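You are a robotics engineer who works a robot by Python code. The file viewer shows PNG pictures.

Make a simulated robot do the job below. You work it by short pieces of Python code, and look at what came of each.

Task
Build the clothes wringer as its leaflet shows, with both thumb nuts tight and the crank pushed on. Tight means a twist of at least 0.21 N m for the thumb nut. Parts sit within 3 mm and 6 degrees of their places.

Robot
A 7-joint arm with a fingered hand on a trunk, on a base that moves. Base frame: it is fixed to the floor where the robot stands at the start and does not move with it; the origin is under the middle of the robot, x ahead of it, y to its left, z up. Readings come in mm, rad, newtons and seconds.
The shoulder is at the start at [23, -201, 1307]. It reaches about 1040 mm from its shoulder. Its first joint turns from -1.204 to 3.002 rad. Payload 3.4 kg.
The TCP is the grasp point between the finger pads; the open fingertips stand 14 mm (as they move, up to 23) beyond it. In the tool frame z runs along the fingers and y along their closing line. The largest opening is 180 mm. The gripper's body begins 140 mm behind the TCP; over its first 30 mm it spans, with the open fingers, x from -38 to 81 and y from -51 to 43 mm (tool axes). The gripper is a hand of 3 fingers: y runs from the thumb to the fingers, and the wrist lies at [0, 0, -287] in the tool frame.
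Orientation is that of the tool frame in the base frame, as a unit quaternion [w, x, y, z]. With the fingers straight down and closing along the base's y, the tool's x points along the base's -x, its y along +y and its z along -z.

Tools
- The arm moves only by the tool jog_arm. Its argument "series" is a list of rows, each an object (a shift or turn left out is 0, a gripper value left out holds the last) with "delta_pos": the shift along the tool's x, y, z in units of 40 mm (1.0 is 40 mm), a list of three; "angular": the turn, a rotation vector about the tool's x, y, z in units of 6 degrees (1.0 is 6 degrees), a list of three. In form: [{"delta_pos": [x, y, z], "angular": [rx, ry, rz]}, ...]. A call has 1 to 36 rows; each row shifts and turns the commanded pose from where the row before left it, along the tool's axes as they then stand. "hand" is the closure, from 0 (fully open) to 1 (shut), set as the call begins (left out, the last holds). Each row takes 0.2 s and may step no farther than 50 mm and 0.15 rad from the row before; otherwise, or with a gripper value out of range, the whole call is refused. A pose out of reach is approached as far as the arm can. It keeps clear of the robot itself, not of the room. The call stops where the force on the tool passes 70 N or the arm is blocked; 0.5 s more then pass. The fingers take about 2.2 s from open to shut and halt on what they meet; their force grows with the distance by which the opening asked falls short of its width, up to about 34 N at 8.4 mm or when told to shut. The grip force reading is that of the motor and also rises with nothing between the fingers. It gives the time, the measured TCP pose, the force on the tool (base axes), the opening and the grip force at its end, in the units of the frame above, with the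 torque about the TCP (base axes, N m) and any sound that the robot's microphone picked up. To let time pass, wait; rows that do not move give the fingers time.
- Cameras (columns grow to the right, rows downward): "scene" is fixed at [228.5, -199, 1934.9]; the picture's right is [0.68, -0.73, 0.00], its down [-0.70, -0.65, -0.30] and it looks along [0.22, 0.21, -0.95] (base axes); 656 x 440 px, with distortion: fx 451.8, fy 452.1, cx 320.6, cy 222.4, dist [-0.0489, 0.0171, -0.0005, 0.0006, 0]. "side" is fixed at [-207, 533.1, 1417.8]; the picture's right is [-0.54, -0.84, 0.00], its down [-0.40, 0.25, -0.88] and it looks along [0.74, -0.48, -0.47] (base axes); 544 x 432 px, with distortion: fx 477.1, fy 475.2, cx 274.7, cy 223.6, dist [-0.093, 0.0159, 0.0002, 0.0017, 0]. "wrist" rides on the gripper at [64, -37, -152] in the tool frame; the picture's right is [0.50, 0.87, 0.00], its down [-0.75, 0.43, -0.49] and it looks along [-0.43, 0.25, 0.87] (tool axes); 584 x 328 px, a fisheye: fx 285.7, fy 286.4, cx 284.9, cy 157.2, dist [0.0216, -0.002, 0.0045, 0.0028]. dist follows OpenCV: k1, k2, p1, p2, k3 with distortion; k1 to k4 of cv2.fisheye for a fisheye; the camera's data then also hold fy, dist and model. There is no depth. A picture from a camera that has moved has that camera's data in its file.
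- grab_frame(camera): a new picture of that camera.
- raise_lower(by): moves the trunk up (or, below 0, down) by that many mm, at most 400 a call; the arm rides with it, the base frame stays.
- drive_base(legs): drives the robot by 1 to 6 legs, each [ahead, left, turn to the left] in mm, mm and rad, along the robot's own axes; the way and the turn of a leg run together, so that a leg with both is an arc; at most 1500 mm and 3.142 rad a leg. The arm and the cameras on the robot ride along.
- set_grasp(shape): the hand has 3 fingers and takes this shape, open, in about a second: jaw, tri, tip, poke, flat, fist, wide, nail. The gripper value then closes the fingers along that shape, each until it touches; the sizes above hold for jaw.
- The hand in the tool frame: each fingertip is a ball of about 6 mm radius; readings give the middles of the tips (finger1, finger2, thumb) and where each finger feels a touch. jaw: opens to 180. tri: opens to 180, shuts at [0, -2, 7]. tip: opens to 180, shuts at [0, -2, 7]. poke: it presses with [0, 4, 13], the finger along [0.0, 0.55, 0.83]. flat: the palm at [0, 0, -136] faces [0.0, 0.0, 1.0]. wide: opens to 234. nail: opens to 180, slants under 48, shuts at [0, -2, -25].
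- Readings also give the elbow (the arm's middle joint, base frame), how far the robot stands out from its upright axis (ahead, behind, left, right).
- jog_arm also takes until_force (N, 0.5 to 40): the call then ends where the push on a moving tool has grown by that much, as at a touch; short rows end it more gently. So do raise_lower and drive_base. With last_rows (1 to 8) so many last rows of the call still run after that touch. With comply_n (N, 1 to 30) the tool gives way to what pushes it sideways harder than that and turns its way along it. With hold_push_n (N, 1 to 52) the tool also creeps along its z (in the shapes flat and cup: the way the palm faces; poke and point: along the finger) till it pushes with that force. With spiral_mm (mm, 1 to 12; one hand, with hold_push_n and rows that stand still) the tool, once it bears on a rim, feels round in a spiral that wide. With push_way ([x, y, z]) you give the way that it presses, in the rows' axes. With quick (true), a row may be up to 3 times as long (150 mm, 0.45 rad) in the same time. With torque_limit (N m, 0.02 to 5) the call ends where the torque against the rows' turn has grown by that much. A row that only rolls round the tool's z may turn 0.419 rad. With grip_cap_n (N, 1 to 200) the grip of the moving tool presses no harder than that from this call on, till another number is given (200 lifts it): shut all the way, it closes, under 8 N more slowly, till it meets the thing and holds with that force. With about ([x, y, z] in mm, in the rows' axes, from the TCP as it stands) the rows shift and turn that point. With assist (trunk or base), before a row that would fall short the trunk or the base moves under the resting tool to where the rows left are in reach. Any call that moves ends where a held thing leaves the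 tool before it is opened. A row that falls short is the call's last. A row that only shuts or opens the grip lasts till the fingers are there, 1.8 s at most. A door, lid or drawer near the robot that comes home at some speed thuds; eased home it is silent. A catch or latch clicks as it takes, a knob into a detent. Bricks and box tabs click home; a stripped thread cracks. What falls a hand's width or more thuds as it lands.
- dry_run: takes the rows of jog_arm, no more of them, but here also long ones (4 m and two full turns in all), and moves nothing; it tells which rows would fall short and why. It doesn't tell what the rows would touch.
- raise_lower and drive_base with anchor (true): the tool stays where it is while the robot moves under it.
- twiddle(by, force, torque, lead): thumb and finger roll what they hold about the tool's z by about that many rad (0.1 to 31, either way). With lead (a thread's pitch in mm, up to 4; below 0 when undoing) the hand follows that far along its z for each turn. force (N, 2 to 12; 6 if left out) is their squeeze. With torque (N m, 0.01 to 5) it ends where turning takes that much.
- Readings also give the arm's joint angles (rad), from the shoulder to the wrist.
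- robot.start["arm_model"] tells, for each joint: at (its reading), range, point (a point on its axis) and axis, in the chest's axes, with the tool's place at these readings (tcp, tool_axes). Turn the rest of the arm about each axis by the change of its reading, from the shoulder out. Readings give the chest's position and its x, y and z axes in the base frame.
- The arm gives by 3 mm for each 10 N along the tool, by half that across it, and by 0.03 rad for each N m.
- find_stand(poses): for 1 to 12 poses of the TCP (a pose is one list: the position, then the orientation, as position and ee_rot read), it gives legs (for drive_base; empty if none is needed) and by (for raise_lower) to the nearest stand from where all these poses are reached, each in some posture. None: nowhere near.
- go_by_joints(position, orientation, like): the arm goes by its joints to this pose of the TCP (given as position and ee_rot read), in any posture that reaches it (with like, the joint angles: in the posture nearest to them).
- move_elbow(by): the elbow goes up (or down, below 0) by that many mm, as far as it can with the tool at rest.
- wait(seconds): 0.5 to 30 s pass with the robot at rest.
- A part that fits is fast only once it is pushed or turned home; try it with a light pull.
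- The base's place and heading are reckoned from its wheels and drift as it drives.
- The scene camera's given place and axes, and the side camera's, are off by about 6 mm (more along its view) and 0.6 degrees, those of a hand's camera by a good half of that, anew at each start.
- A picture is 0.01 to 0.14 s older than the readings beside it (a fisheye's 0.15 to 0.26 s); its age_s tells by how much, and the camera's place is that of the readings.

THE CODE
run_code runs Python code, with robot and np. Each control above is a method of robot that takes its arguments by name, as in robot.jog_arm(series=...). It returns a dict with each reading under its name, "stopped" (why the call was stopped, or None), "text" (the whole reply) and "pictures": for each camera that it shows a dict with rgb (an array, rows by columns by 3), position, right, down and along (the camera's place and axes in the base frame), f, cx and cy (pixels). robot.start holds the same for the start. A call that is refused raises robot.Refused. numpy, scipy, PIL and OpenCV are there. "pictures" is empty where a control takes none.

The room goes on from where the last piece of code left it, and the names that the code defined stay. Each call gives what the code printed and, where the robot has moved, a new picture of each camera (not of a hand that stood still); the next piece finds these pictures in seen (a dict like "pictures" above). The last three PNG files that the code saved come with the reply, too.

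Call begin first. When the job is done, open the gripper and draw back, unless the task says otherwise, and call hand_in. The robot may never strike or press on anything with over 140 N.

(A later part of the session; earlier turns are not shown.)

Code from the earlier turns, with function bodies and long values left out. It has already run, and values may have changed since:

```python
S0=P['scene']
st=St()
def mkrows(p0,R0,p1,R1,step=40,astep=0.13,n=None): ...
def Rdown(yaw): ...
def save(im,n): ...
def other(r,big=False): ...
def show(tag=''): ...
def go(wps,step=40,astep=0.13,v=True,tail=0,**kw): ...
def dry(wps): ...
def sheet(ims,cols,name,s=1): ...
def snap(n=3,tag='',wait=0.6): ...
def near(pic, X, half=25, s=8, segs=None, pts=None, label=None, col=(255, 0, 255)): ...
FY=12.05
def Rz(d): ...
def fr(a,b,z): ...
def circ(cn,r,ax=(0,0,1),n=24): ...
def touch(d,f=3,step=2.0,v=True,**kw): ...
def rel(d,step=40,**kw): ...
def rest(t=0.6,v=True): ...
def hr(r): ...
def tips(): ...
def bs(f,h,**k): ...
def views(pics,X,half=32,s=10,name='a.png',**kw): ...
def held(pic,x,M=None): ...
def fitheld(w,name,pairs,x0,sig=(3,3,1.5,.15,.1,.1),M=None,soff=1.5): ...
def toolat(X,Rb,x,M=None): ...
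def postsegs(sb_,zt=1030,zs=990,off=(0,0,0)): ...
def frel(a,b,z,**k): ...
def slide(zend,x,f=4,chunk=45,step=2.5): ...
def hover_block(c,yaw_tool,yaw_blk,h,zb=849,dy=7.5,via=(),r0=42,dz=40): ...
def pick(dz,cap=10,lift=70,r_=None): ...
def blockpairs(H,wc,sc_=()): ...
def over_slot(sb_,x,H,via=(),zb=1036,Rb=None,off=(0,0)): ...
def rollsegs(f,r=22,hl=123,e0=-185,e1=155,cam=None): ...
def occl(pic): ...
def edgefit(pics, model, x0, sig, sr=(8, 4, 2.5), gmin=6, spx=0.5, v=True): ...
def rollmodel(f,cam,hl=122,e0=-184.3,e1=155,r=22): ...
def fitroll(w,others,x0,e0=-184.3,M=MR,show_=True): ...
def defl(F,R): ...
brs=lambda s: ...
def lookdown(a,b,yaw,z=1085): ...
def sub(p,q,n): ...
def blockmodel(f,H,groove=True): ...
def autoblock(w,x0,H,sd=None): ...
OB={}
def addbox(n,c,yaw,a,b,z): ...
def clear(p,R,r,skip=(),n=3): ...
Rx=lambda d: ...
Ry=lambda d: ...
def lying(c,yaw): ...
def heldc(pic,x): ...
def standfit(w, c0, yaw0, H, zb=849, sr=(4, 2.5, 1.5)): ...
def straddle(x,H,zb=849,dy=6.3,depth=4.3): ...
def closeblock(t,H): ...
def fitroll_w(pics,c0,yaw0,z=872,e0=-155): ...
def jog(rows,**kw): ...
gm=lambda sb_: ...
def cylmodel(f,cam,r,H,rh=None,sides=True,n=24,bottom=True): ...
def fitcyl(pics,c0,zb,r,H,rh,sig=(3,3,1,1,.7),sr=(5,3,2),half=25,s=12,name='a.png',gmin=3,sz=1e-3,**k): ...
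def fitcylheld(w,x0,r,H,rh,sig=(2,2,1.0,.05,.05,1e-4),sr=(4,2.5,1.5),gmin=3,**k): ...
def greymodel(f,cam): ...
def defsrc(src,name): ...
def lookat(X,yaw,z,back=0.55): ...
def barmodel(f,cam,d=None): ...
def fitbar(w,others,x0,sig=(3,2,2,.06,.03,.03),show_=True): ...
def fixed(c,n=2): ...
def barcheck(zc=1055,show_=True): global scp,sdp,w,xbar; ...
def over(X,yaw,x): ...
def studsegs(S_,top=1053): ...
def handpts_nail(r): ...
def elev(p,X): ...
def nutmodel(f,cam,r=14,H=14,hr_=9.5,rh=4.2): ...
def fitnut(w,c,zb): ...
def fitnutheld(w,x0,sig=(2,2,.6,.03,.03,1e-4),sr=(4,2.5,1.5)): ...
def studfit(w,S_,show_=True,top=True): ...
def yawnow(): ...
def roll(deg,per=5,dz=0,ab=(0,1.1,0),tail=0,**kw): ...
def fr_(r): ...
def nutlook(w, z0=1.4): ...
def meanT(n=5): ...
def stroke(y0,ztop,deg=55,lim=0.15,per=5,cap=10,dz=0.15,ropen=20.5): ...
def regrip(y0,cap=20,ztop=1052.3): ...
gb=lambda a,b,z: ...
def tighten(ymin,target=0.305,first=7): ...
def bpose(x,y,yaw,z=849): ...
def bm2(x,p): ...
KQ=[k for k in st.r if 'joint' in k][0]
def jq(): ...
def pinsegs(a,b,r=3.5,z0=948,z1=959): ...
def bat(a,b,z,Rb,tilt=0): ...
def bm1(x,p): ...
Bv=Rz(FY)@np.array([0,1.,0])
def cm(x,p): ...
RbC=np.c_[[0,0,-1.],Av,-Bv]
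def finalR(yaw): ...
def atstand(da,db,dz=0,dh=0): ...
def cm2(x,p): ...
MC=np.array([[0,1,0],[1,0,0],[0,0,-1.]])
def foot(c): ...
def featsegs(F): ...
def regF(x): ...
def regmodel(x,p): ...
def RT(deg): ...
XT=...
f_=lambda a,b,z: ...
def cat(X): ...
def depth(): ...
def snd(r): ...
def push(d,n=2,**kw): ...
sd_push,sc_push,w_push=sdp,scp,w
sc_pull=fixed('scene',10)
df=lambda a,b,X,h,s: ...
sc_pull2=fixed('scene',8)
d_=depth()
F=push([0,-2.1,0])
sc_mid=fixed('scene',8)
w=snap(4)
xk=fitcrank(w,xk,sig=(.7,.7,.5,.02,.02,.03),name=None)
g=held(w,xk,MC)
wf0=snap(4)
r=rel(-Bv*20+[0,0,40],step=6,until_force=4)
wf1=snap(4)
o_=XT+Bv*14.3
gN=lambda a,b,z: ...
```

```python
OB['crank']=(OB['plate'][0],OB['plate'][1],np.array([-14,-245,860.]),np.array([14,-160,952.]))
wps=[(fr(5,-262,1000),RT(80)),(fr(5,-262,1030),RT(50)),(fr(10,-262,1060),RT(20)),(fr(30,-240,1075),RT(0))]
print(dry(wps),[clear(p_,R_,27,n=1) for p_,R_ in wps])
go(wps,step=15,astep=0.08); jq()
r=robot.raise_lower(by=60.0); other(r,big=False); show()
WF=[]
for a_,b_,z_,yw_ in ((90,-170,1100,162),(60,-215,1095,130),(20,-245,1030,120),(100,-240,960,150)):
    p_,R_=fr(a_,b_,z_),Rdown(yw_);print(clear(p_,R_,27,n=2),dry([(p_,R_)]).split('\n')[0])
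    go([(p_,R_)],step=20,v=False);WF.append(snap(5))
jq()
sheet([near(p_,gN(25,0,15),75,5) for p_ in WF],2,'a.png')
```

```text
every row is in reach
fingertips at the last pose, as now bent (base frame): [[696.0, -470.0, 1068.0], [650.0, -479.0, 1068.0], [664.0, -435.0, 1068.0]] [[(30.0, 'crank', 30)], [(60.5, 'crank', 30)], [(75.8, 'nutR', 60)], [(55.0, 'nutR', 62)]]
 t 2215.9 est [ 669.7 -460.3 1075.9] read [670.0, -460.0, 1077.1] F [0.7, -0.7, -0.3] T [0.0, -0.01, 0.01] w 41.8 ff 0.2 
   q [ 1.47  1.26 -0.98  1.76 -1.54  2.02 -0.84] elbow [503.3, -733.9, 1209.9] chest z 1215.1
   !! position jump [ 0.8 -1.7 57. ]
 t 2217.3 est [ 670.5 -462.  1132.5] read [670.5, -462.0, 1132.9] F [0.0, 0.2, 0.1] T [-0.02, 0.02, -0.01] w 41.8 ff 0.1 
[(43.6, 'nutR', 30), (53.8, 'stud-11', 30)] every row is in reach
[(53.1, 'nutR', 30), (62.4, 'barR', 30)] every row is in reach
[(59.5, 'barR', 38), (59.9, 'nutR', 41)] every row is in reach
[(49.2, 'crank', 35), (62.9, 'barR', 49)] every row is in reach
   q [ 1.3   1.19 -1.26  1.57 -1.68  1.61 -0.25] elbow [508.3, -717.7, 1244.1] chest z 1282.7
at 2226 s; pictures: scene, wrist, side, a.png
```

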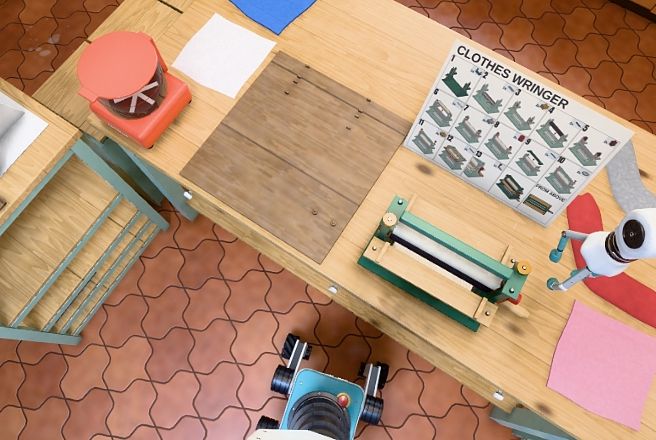

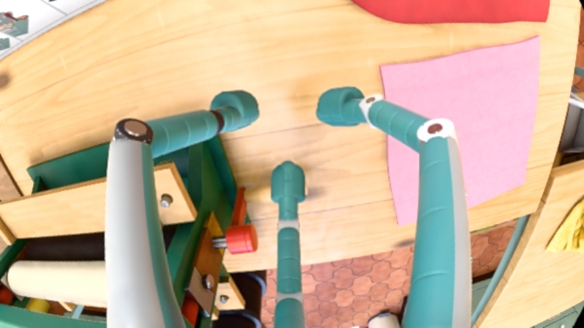

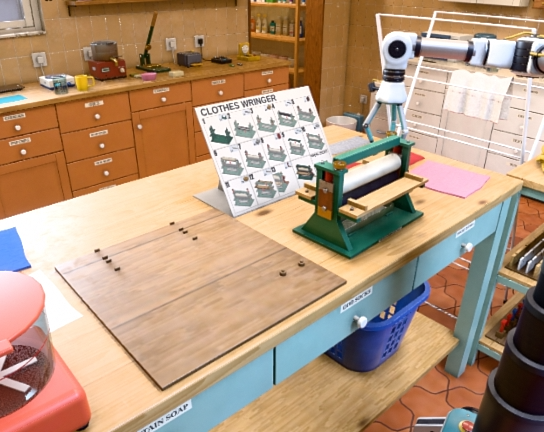

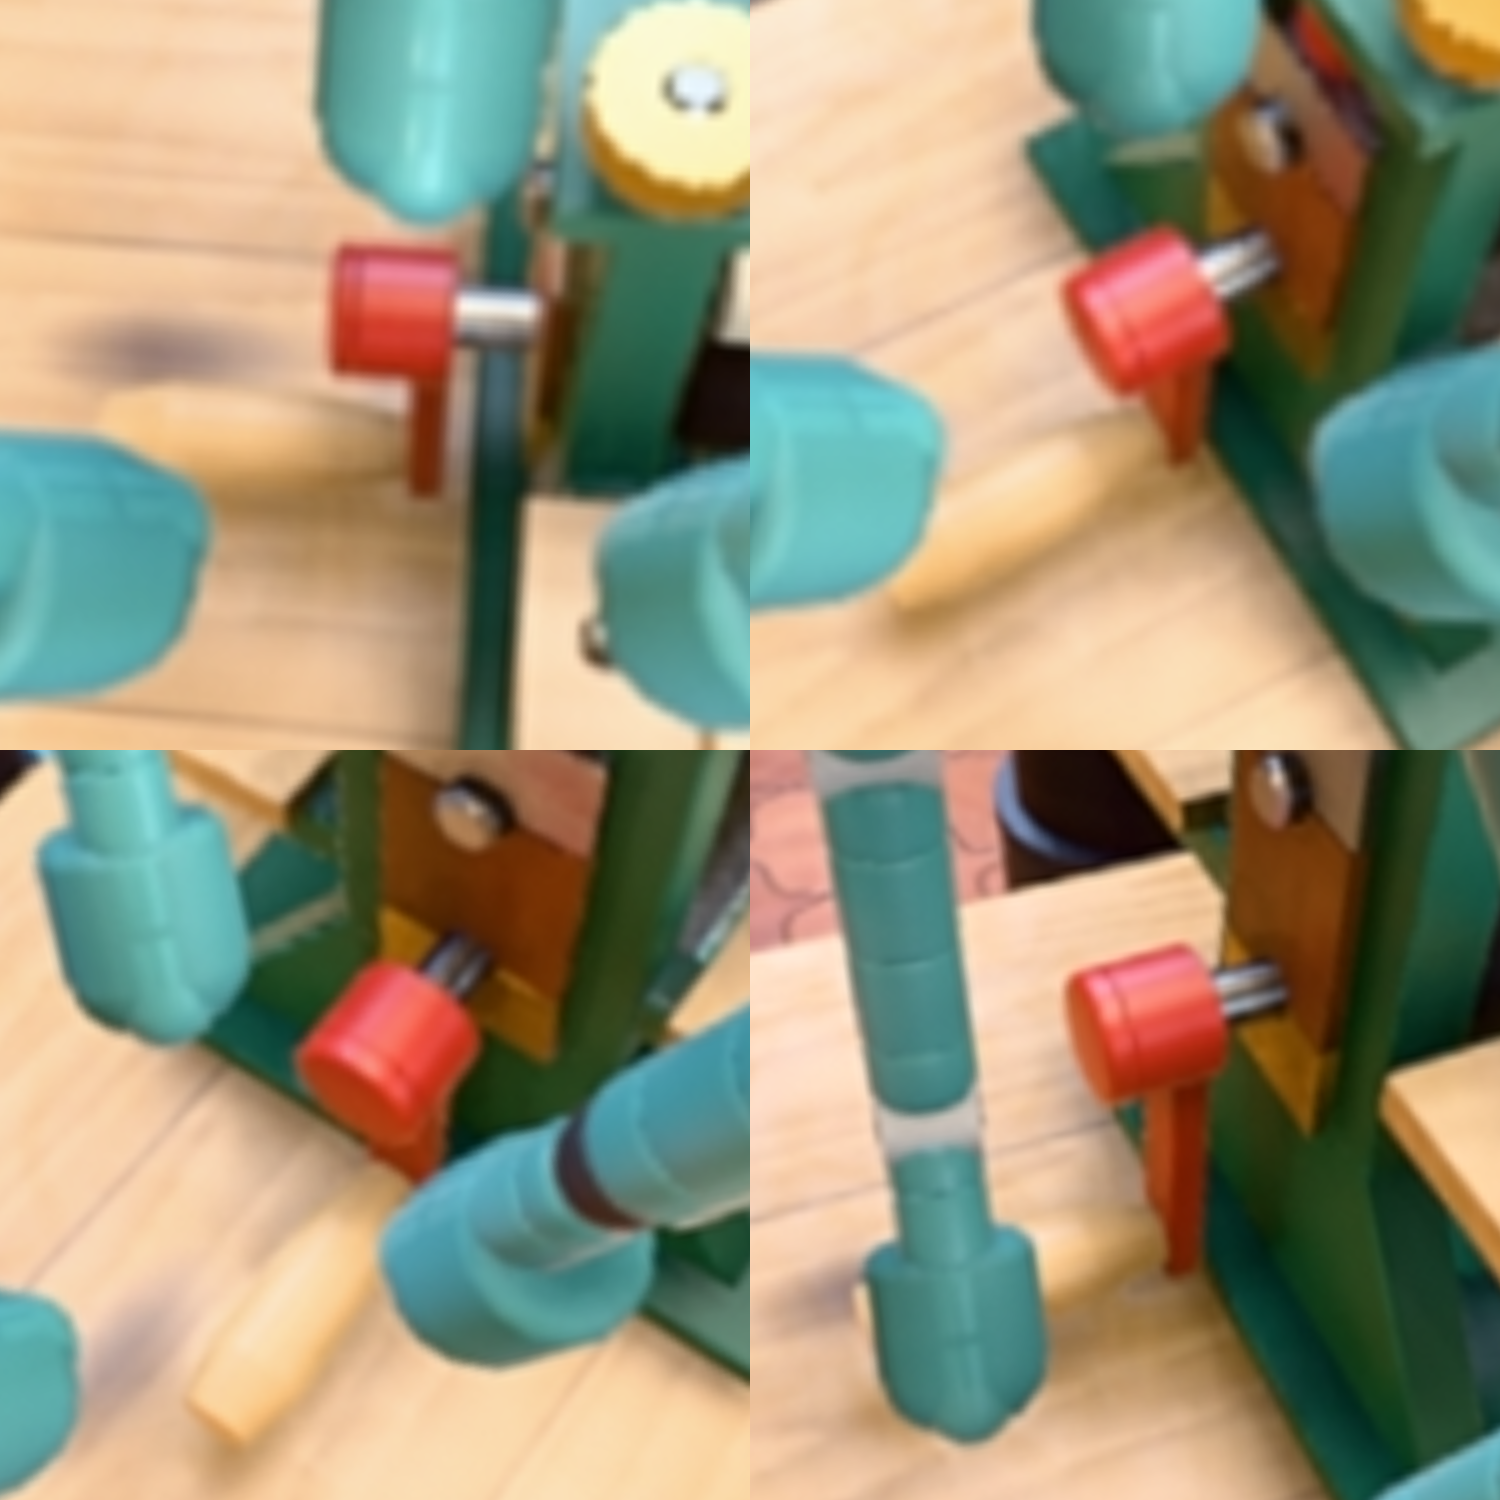

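```python
go([(fr(40,-262,1040),RT(0))],step=20,v=False)
jog([{}],hand=1,grip_cap_n=10); tips()
XW=XT+np.array([0,0,983.2-937.7])+Bv*(182.5-155.5)
R_=RT(88);pw=XW-R_[:,2]*(15+22)
wps=[(fr(10,-262,1035),RT(30)),(fr(0,-255,1005),RT(65)),(pw-Bv*25,R_),(pw,R_)]
print(dry(wps),[clear(p_,R_,6,n=1) for p_,R_ in wps],clear(XW-R_[:,2]*12,R_,6,n=4))
go(wps[:3],step=15,astep=0.08); wristinfo(st.r[KQ]); wq=snap(4)
go(wps[3:],step=6,until_force=4); w=snap(4)
sg=[circ(XW,4.8,Bv,20),circ(XW+Bv*4.5,6,Bv,20)]
sheet([near(p_,XW,25,8,segs=sg) for p_ in (wq,w,WF[2],WF[3])],2,'a.png')
```

```text
tips [[4.0, 2.5, 8.5], [-4.8, 3.3, 8.9], [0.2, -4.5, 7.8]] touch None w 0.1 ff 10.0
every row is in reach
fingertips at the last pose, as now bent (base frame): [[631.0, -409.0, 980.0], [622.0, -411.0, 980.0], [627.0, -410.0, 987.0]] [[(71.1, 'crank', 30)], [(41.6, 'crank', 0)], [(12.4, 'crank', 9)], [(12.4, 'crank', 9)]] [(5.3, 'posts-1', 60), (11.7, 'crank', 9), (22.7, 'shaft', 7), (27.4, 'arms-1', 0)]
 t 2234.8 est [ 634.1 -441.9  983.3] read [634.5, -441.7, 984.0] F [1.2, 0.2, 0.5] T [0.02, 0.0, -0.01] w 0.1 ff 9.9 
   q [ 0.88  1.46 -1.74  1.45  0.17  1.4  -2.46] ax6 [0.75 0.19 0.63] wrist [  -3. -496.  998.] forearm end [ -54. -498.  956.] elbow [-283. -517. 1229.]
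 t 2237.0 est [ 628.8 -417.   982.7] read [629.4, -415.8, 982.7] F [0.2, -0.1, 0.9] T [-0.02, 0.02, 0.01] w 0.1 ff 10.0
at 2238 s; pictures: scene, wrist, side, a.png
```

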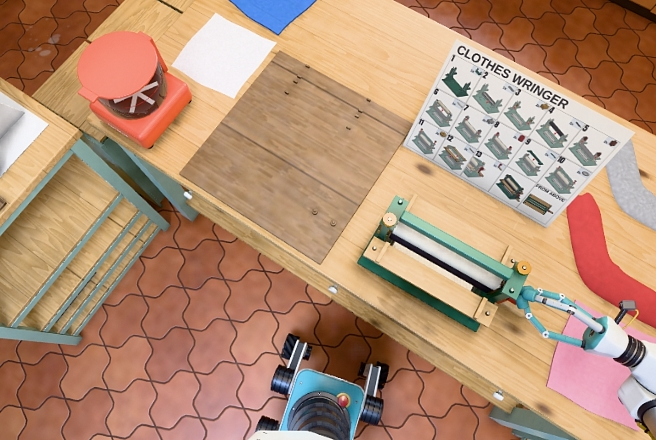

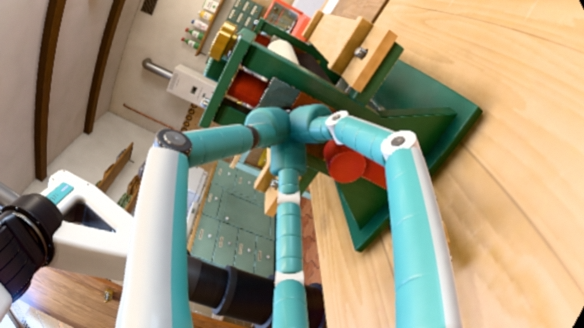

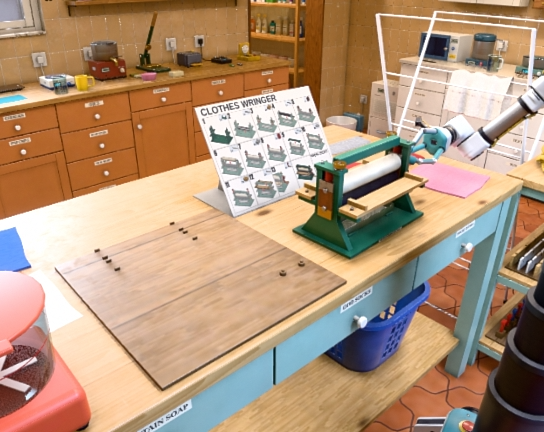

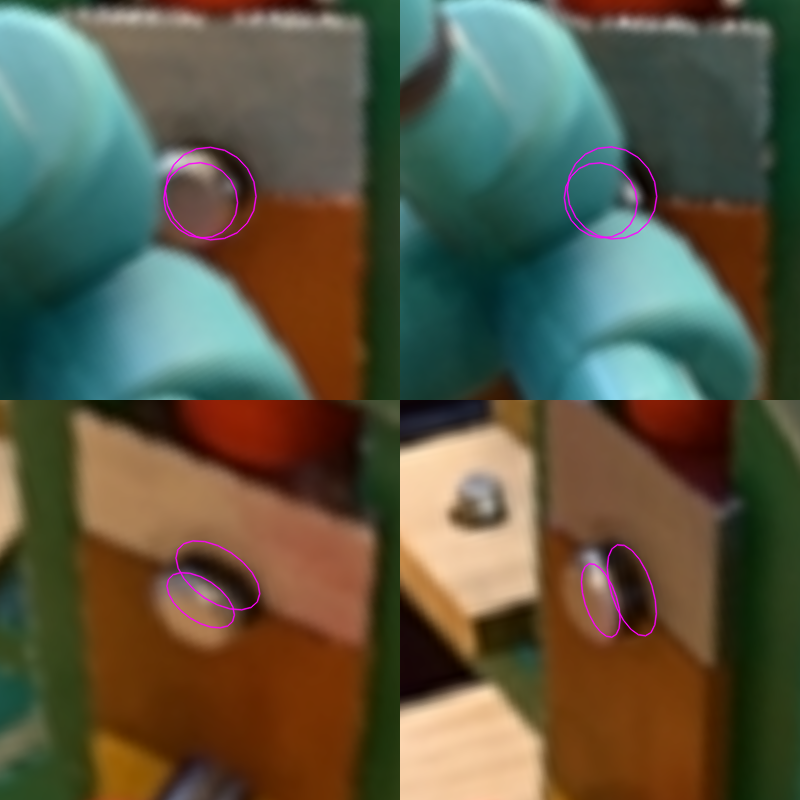

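```python
src='''
def rollend(sc_):
    im=near(sc_,fr(-20,123,945),25,10).astype(float).sum(2)
    o=[]
    for y0,y1,sg in((125,155,1),):
        pr=im[y0:y1].mean(0);lo=pr[200:240].min();hi=pr[320:380].mean();k=np.where(pr[215:330]>(lo+hi)/2)[0][0]+215;o.append(k/10)
    return o
'''
defsrc(src,'rollend')
print([rollend(s_) for s_ in (sc_push,sc_pull2,sc_mid)])
r=touch(Bv*26,2.6,1.0); print(((st.pe+st.Re[:,2]*15-XW)@Rz(FY)).round(1)); tips()
e0=rollend(fixed('scene',6))[0];print(e0)
for k in range(8):
    r=jog(mkrows(st.pe,st.Re,st.pe+Bv*0.7,st.Re,n=2),until_force=8);T,F=meanT(2);sc_=fixed('scene',6);e=rollend(sc_)[0]
    print(((st.pe+st.Re[:,2]*15-XW)@Rz(FY)).round(1),(F@Rz(FY)).round(1),e)
    if e0-e>=1.6 or (F@Bv)<-9: break
rel(-Bv*20,step=4)
sc_=fixed('scene',8)
sheet([near(s_,fr(-20,sb_*123,945),25,10) for sb_ in (1,-1) for s_ in (sc_mid,sc_)],2,'a.png')
```

```text
[[np.float64(27.0)], [np.float64(26.6)], [np.float64(27.0)]]
touch t 2242.9 est [ 623.6 -398.4  981.9] read [622.6, -398.6, 981.2] F [0.4, -1.7, 0.6] T [-0.03, 0.0, -0.01] w 0.1 ff 4.9 STOP:stopped in row 24: the force on the tool changed by as much as was asked; the commanded pose now lies on the row's line, as far along as the tool got
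[-0.8 -2.2  0. ]
   tips [[4.3, 4.0, 7.5], [-5.3, 4.2, 6.9], [-0.6, -2.7, 7.5]] touch None w 0.1 ff 4.9
26.5
[-0.8 -1.5  0. ] [ 0.5 -2.1  0. ] 26.5
[-0.5 -0.9 -0.6] [-0.4 -3.8  0.6] 26.5
[-0.5 -0.2 -0.6] [ 0.  -3.7  0.2] 26.0
[-0.4  0.2 -0.6] [ 0.5 -3.4 -0.2] 25.3
[-0.5  1.  -0.5] [-0.5 -4.3 -0.1] 24.9
 t 2253.7 est [ 627.3 -414.4  981.5] read [626.7, -413.2, 982.4] F [-0.4, 0.2, -0.3] T [0.02, 0.03, -0.01] w 0.1 ff 10.6
at 2254 s; pictures: scene, wrist, side, a.png
```

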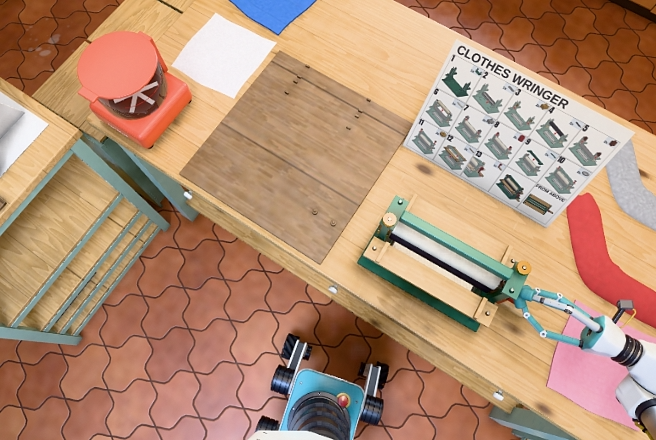

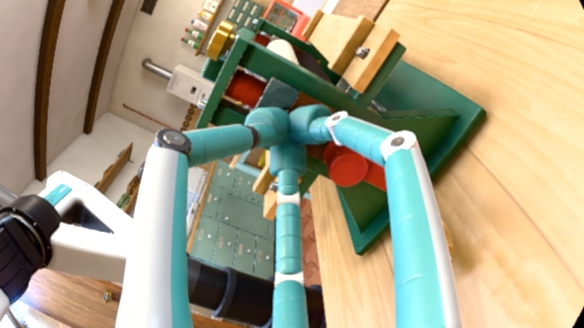

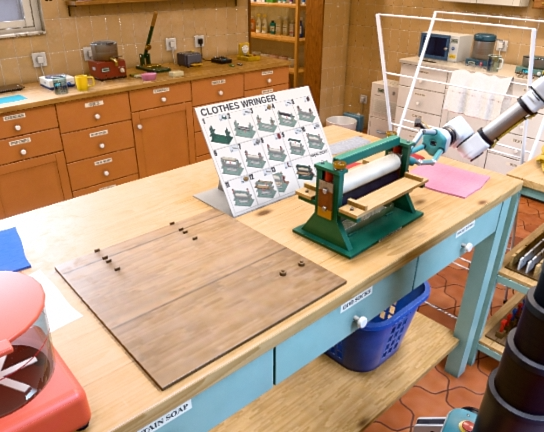

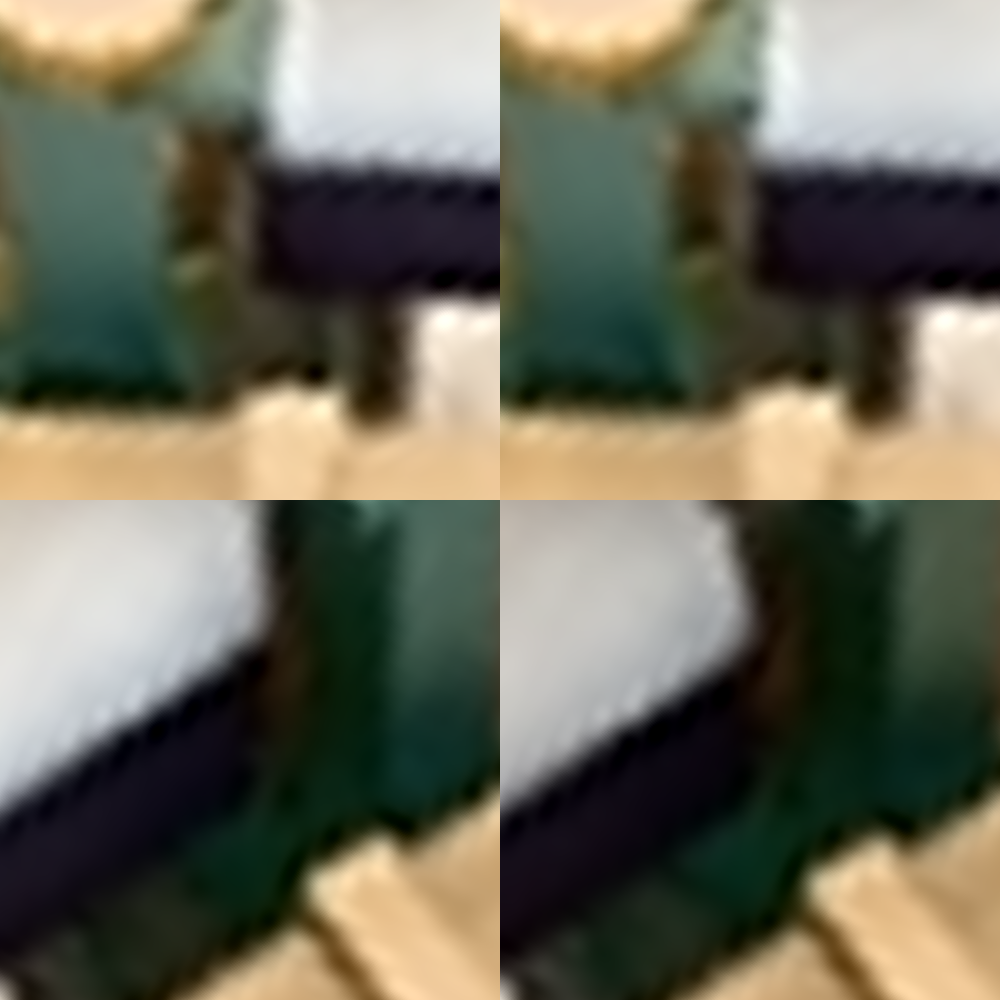

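```python
go([(fr(0,-265,1000),RT(85))],step=10); jog([{}],hand=hr(60),grip_cap_n=200); wz0=snap(4)
wps=[(fr(5,-275,1040),RT(55)),(fr(10,-280,1090),RT(25)),(fr(20,-270,1130),RT(0))]
print(dry(wps),[clear(p_,R_,60,n=1) for p_,R_ in wps])
go(wps,step=20,astep=0.1); jq()
wps=[(fr(130,-60,1130),Rdown(162))];print(dry(wps));go(wps); wz1=snap(4); jq()
wps=[(fr(-60,100,1130),Rdown(262))];print(dry(wps));go(wps); wz2=snap(4); jq()
sdp=fixed('side',8)
sheet([near(wz0,fr(0,-150,960),(125,115),3.2),near(wz1,fr(0,0,950),(200,115),2.0*1.0),near(wz2,fr(0,0,950),(200,180),2.0),near(sdp,fr(0,0,950),(200,150),2.0)],2,'a.png')
scp=fixed('scene',5)
save(np.vstack([S0['rgb'],scp['rgb']]),'b.png')
```

```text
t 2255.9 est [ 645.3 -491.  1000.1] read [645.5, -490.4, 1000.3] F [0.5, 0.6, 1.1] T [0.01, 0.01, -0.01] w 0.1 ff 10.0 
every row is in reach
fingertips at the last pose, as now bent (base frame): [[723.0, -510.0, 1123.0], [621.0, -532.0, 1123.0], [653.0, -433.0, 1122.0]] [[(73.6, 'crank', 30)], [(83.4, 'nutR', 60)], [(84.3, 'nutR', 60)]]
 t 2261.7 est [ 665.8 -492.  1130.5] read [665.8, -492.2, 1131.1] F [-0.5, -0.3, -0.1] T [-0.01, 0.0, 0.0] w 107.9 ff 0.0 
   q [ 1.34  1.32 -0.92  1.77 -1.56  1.99 -0.92] elbow [474.4, -756.1, 1272.7] chest z 1286.6
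every row is in reach
fingertips at the last pose, as now bent (base frame): [[770.0, -308.0, 1123.0], [671.0, -276.0, 1123.0], [748.0, -206.0, 1122.0]]
 t 2263.9 est [ 730.2 -263.4 1128.9] read [730.9, -263.3, 1127.8] F [-0.4, -0.1, -0.2] T [0.0, -0.03, 0.02] w 107.9 ff 0.0 
   q [ 1.61  0.77 -1.32  1.38 -1.61  1.84 -0.21] elbow [582.7, -576.4, 1325.3] chest z 1307.4
every row is in reach
fingertips at the last pose, as now bent (base frame): [[546.0, -99.0, 1124.0], [532.0, -202.0, 1124.0], [450.0, -138.0, 1123.0]]
 t 2267.8 est [ 508.7 -146.8 1131.2] read [507.7, -146.8, 1131.9] F [-0.3, 0.5, -0.6] T [0.0, -0.02, -0.01] w 107.9 ff 0.1 
   q [ 1.59  0.51 -1.28  1.8  -1.5   1.86 -1.26] elbow [593.1, -474.1, 1318.9] chest z 1308.2
at 2268 s; pictures: scene, wrist, side, a.png, b.png
```

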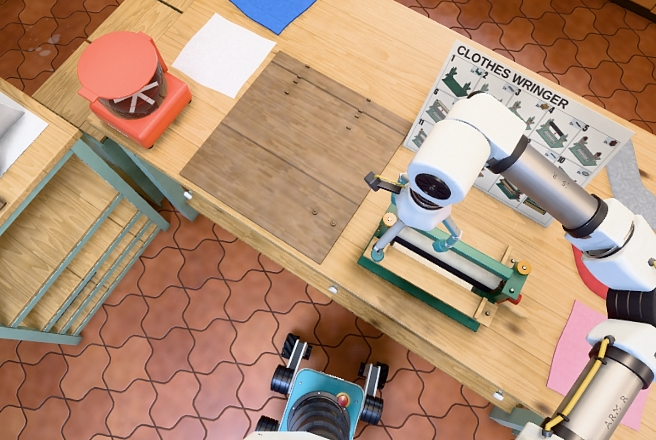

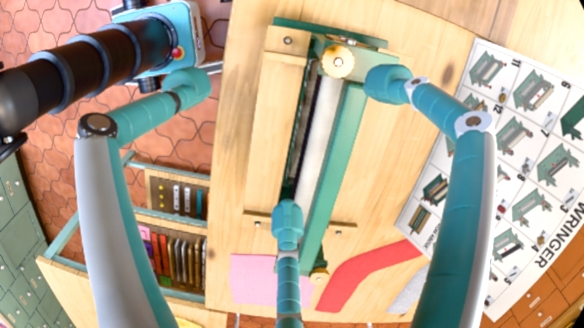

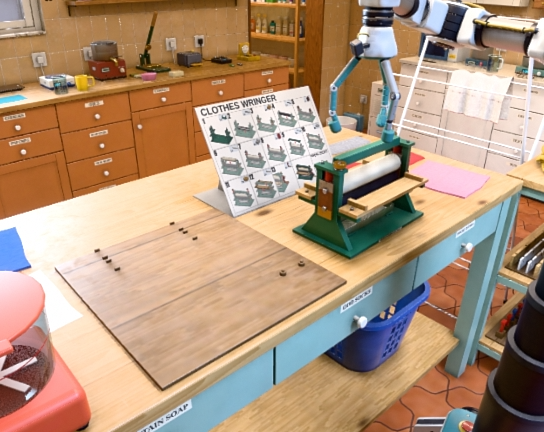

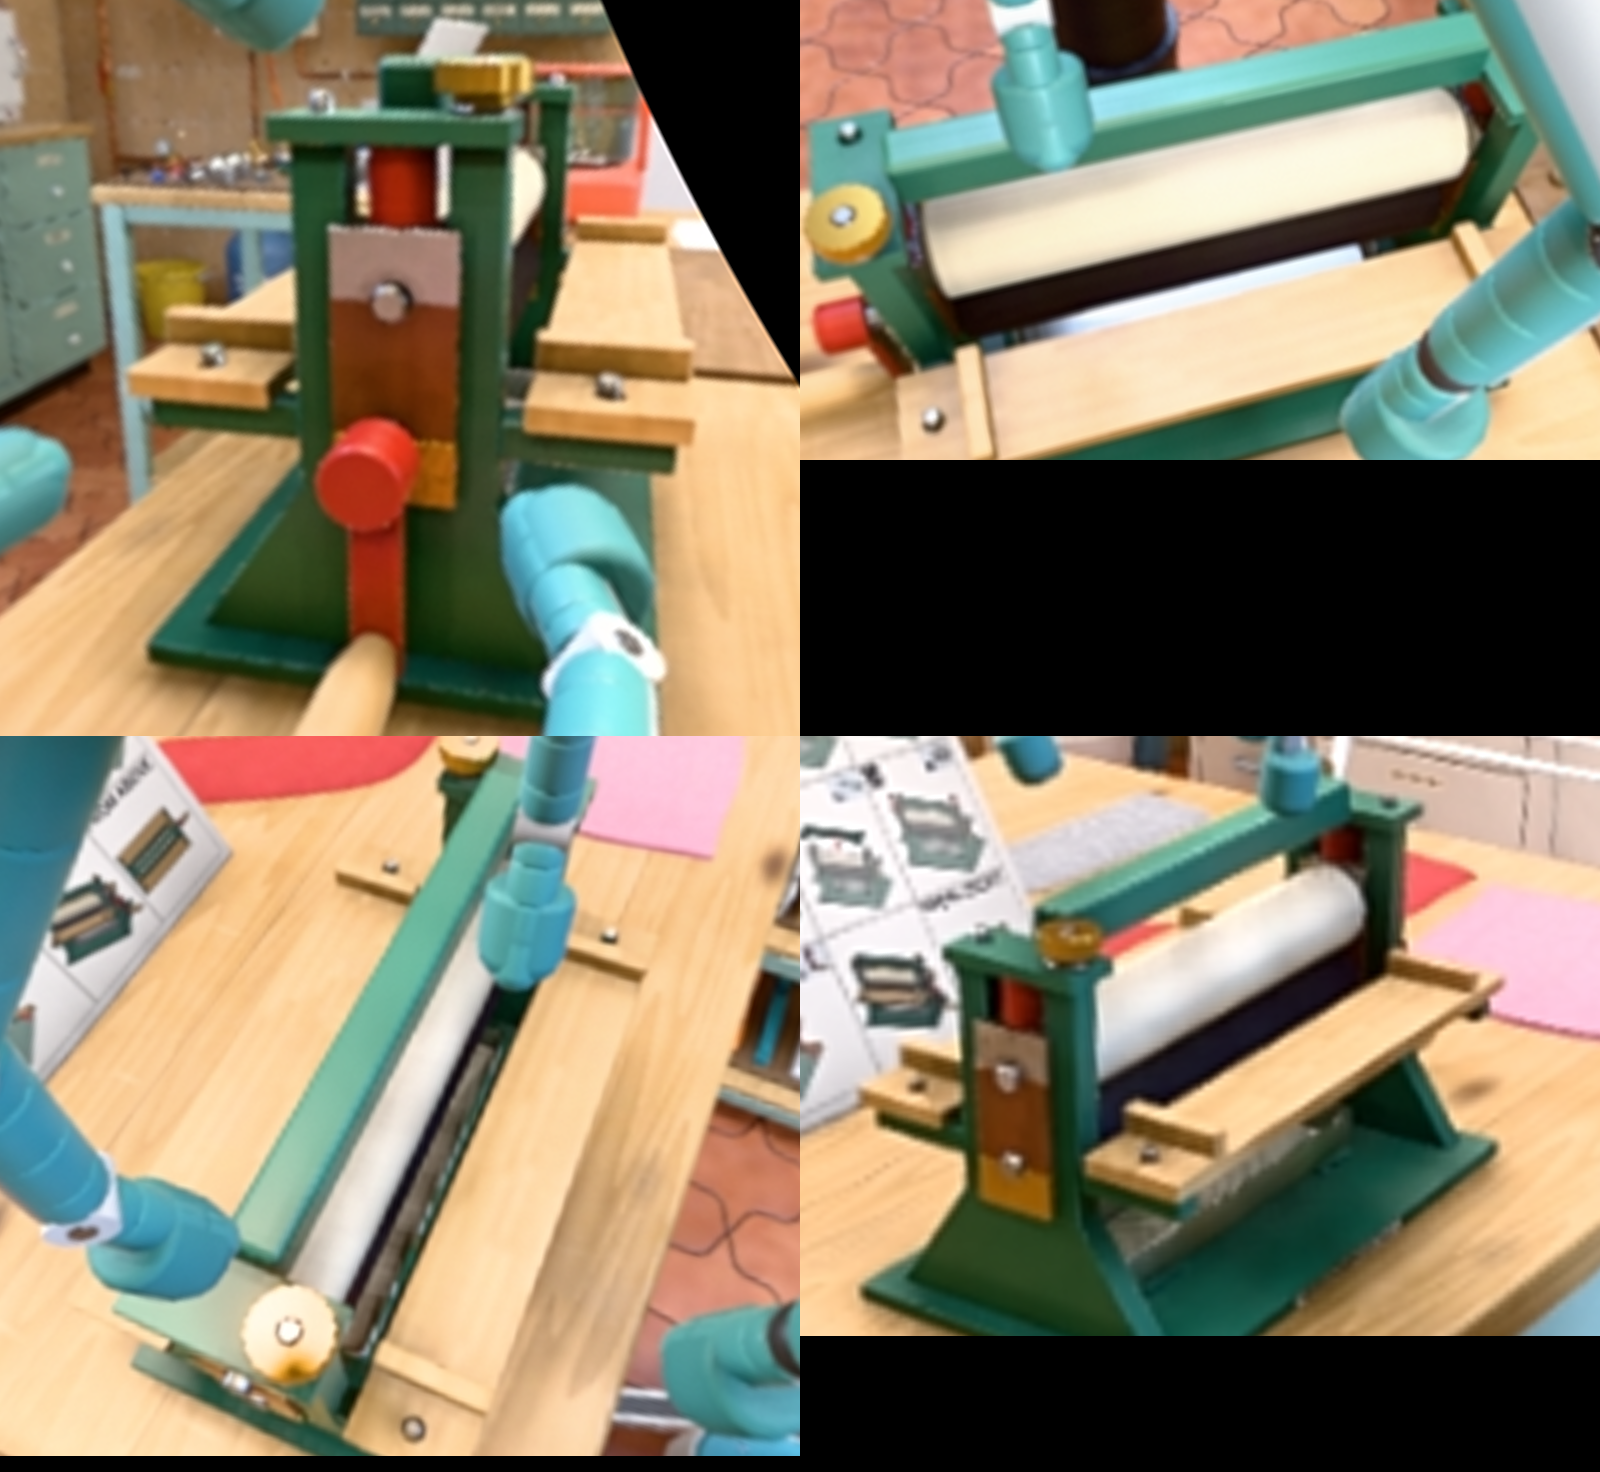

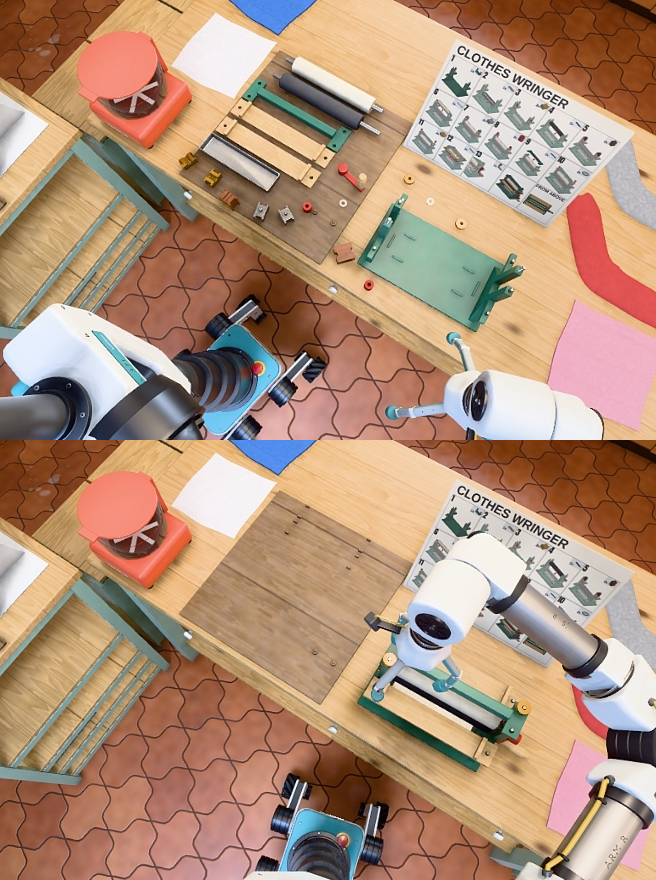

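```python
wps=[(fr(-110,60,1160),Rdown(240)),(fr(-170,-200,1170),Rdown(190)),(fr(-190,-380,1170),Rdown(180))]
print(dry(wps)); go(wps); jog([{}],hand=0); r=rest(3); print(snd(r)); jq()
sdp=fixed('side',8);scp=fixed('scene',8)
sheet([near(sdp,fr(0,0,950),(200,150),3.2),near(scp,fr(0,-30,950),(230,150),2.8)],1,'a.png')
```

```text
every row is in reach
fingertips at the last pose, as now bent (base frame): [[536.0, -673.0, 1162.0], [432.0, -673.0, 1161.0], [484.0, -583.0, 1161.0]]
 t 2272.9 est [ 483.9 -643.1 1169.2] read [483.9, -643.0, 1169.0] F [0.4, 0.3, -0.1] T [-0.02, 0.01, 0.01] w 107.9 ff 0.1 
rest t 2277.0 est [ 483.9 -643.1 1169.2] read [483.9, -643.0, 1169.0] F [0.8, 0.8, 0.4] T [-0.04, 0.05, -0.01] w 179.8 ff 0.2 
[]
   q [ 1.54  2.   -1.06  2.15 -1.29  1.95 -0.93] elbow [240.2, -861.9, 1320.7] chest z 1298.1
at 2277 s; pictures: scene, wrist, side, a.png
```

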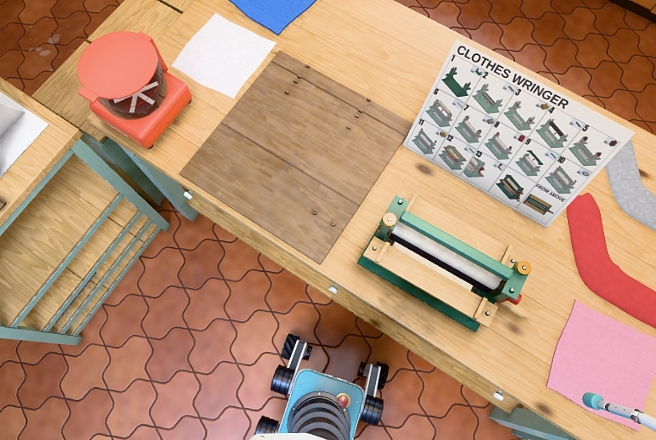

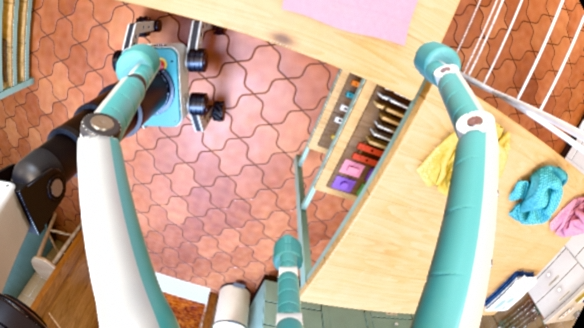

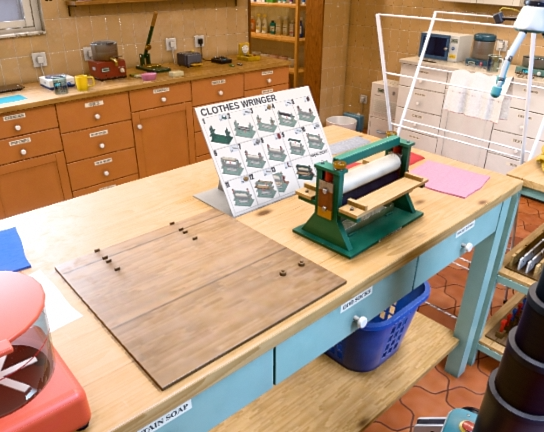

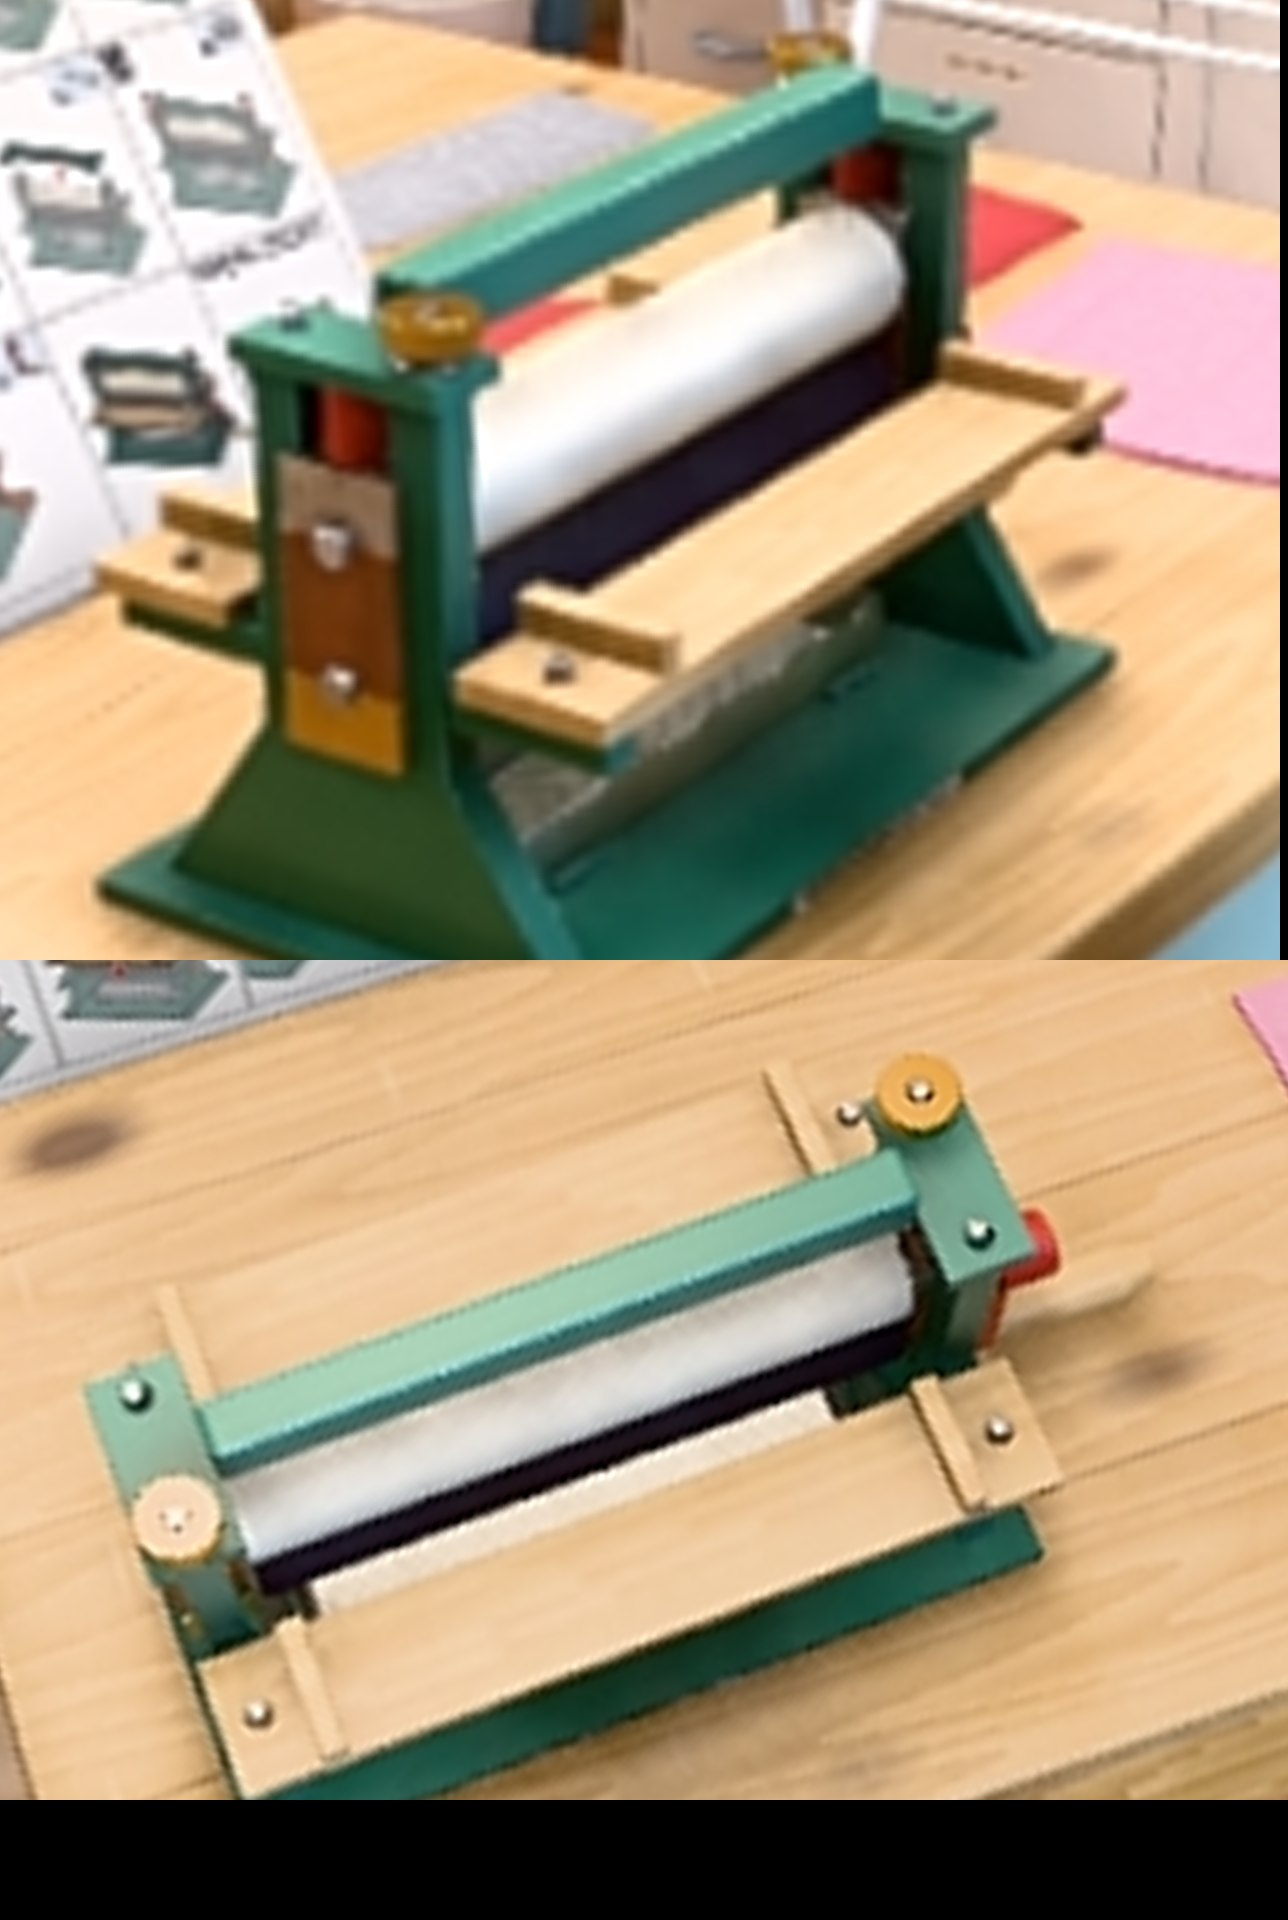

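Request:
hand_in()

```text
Handed in.
```

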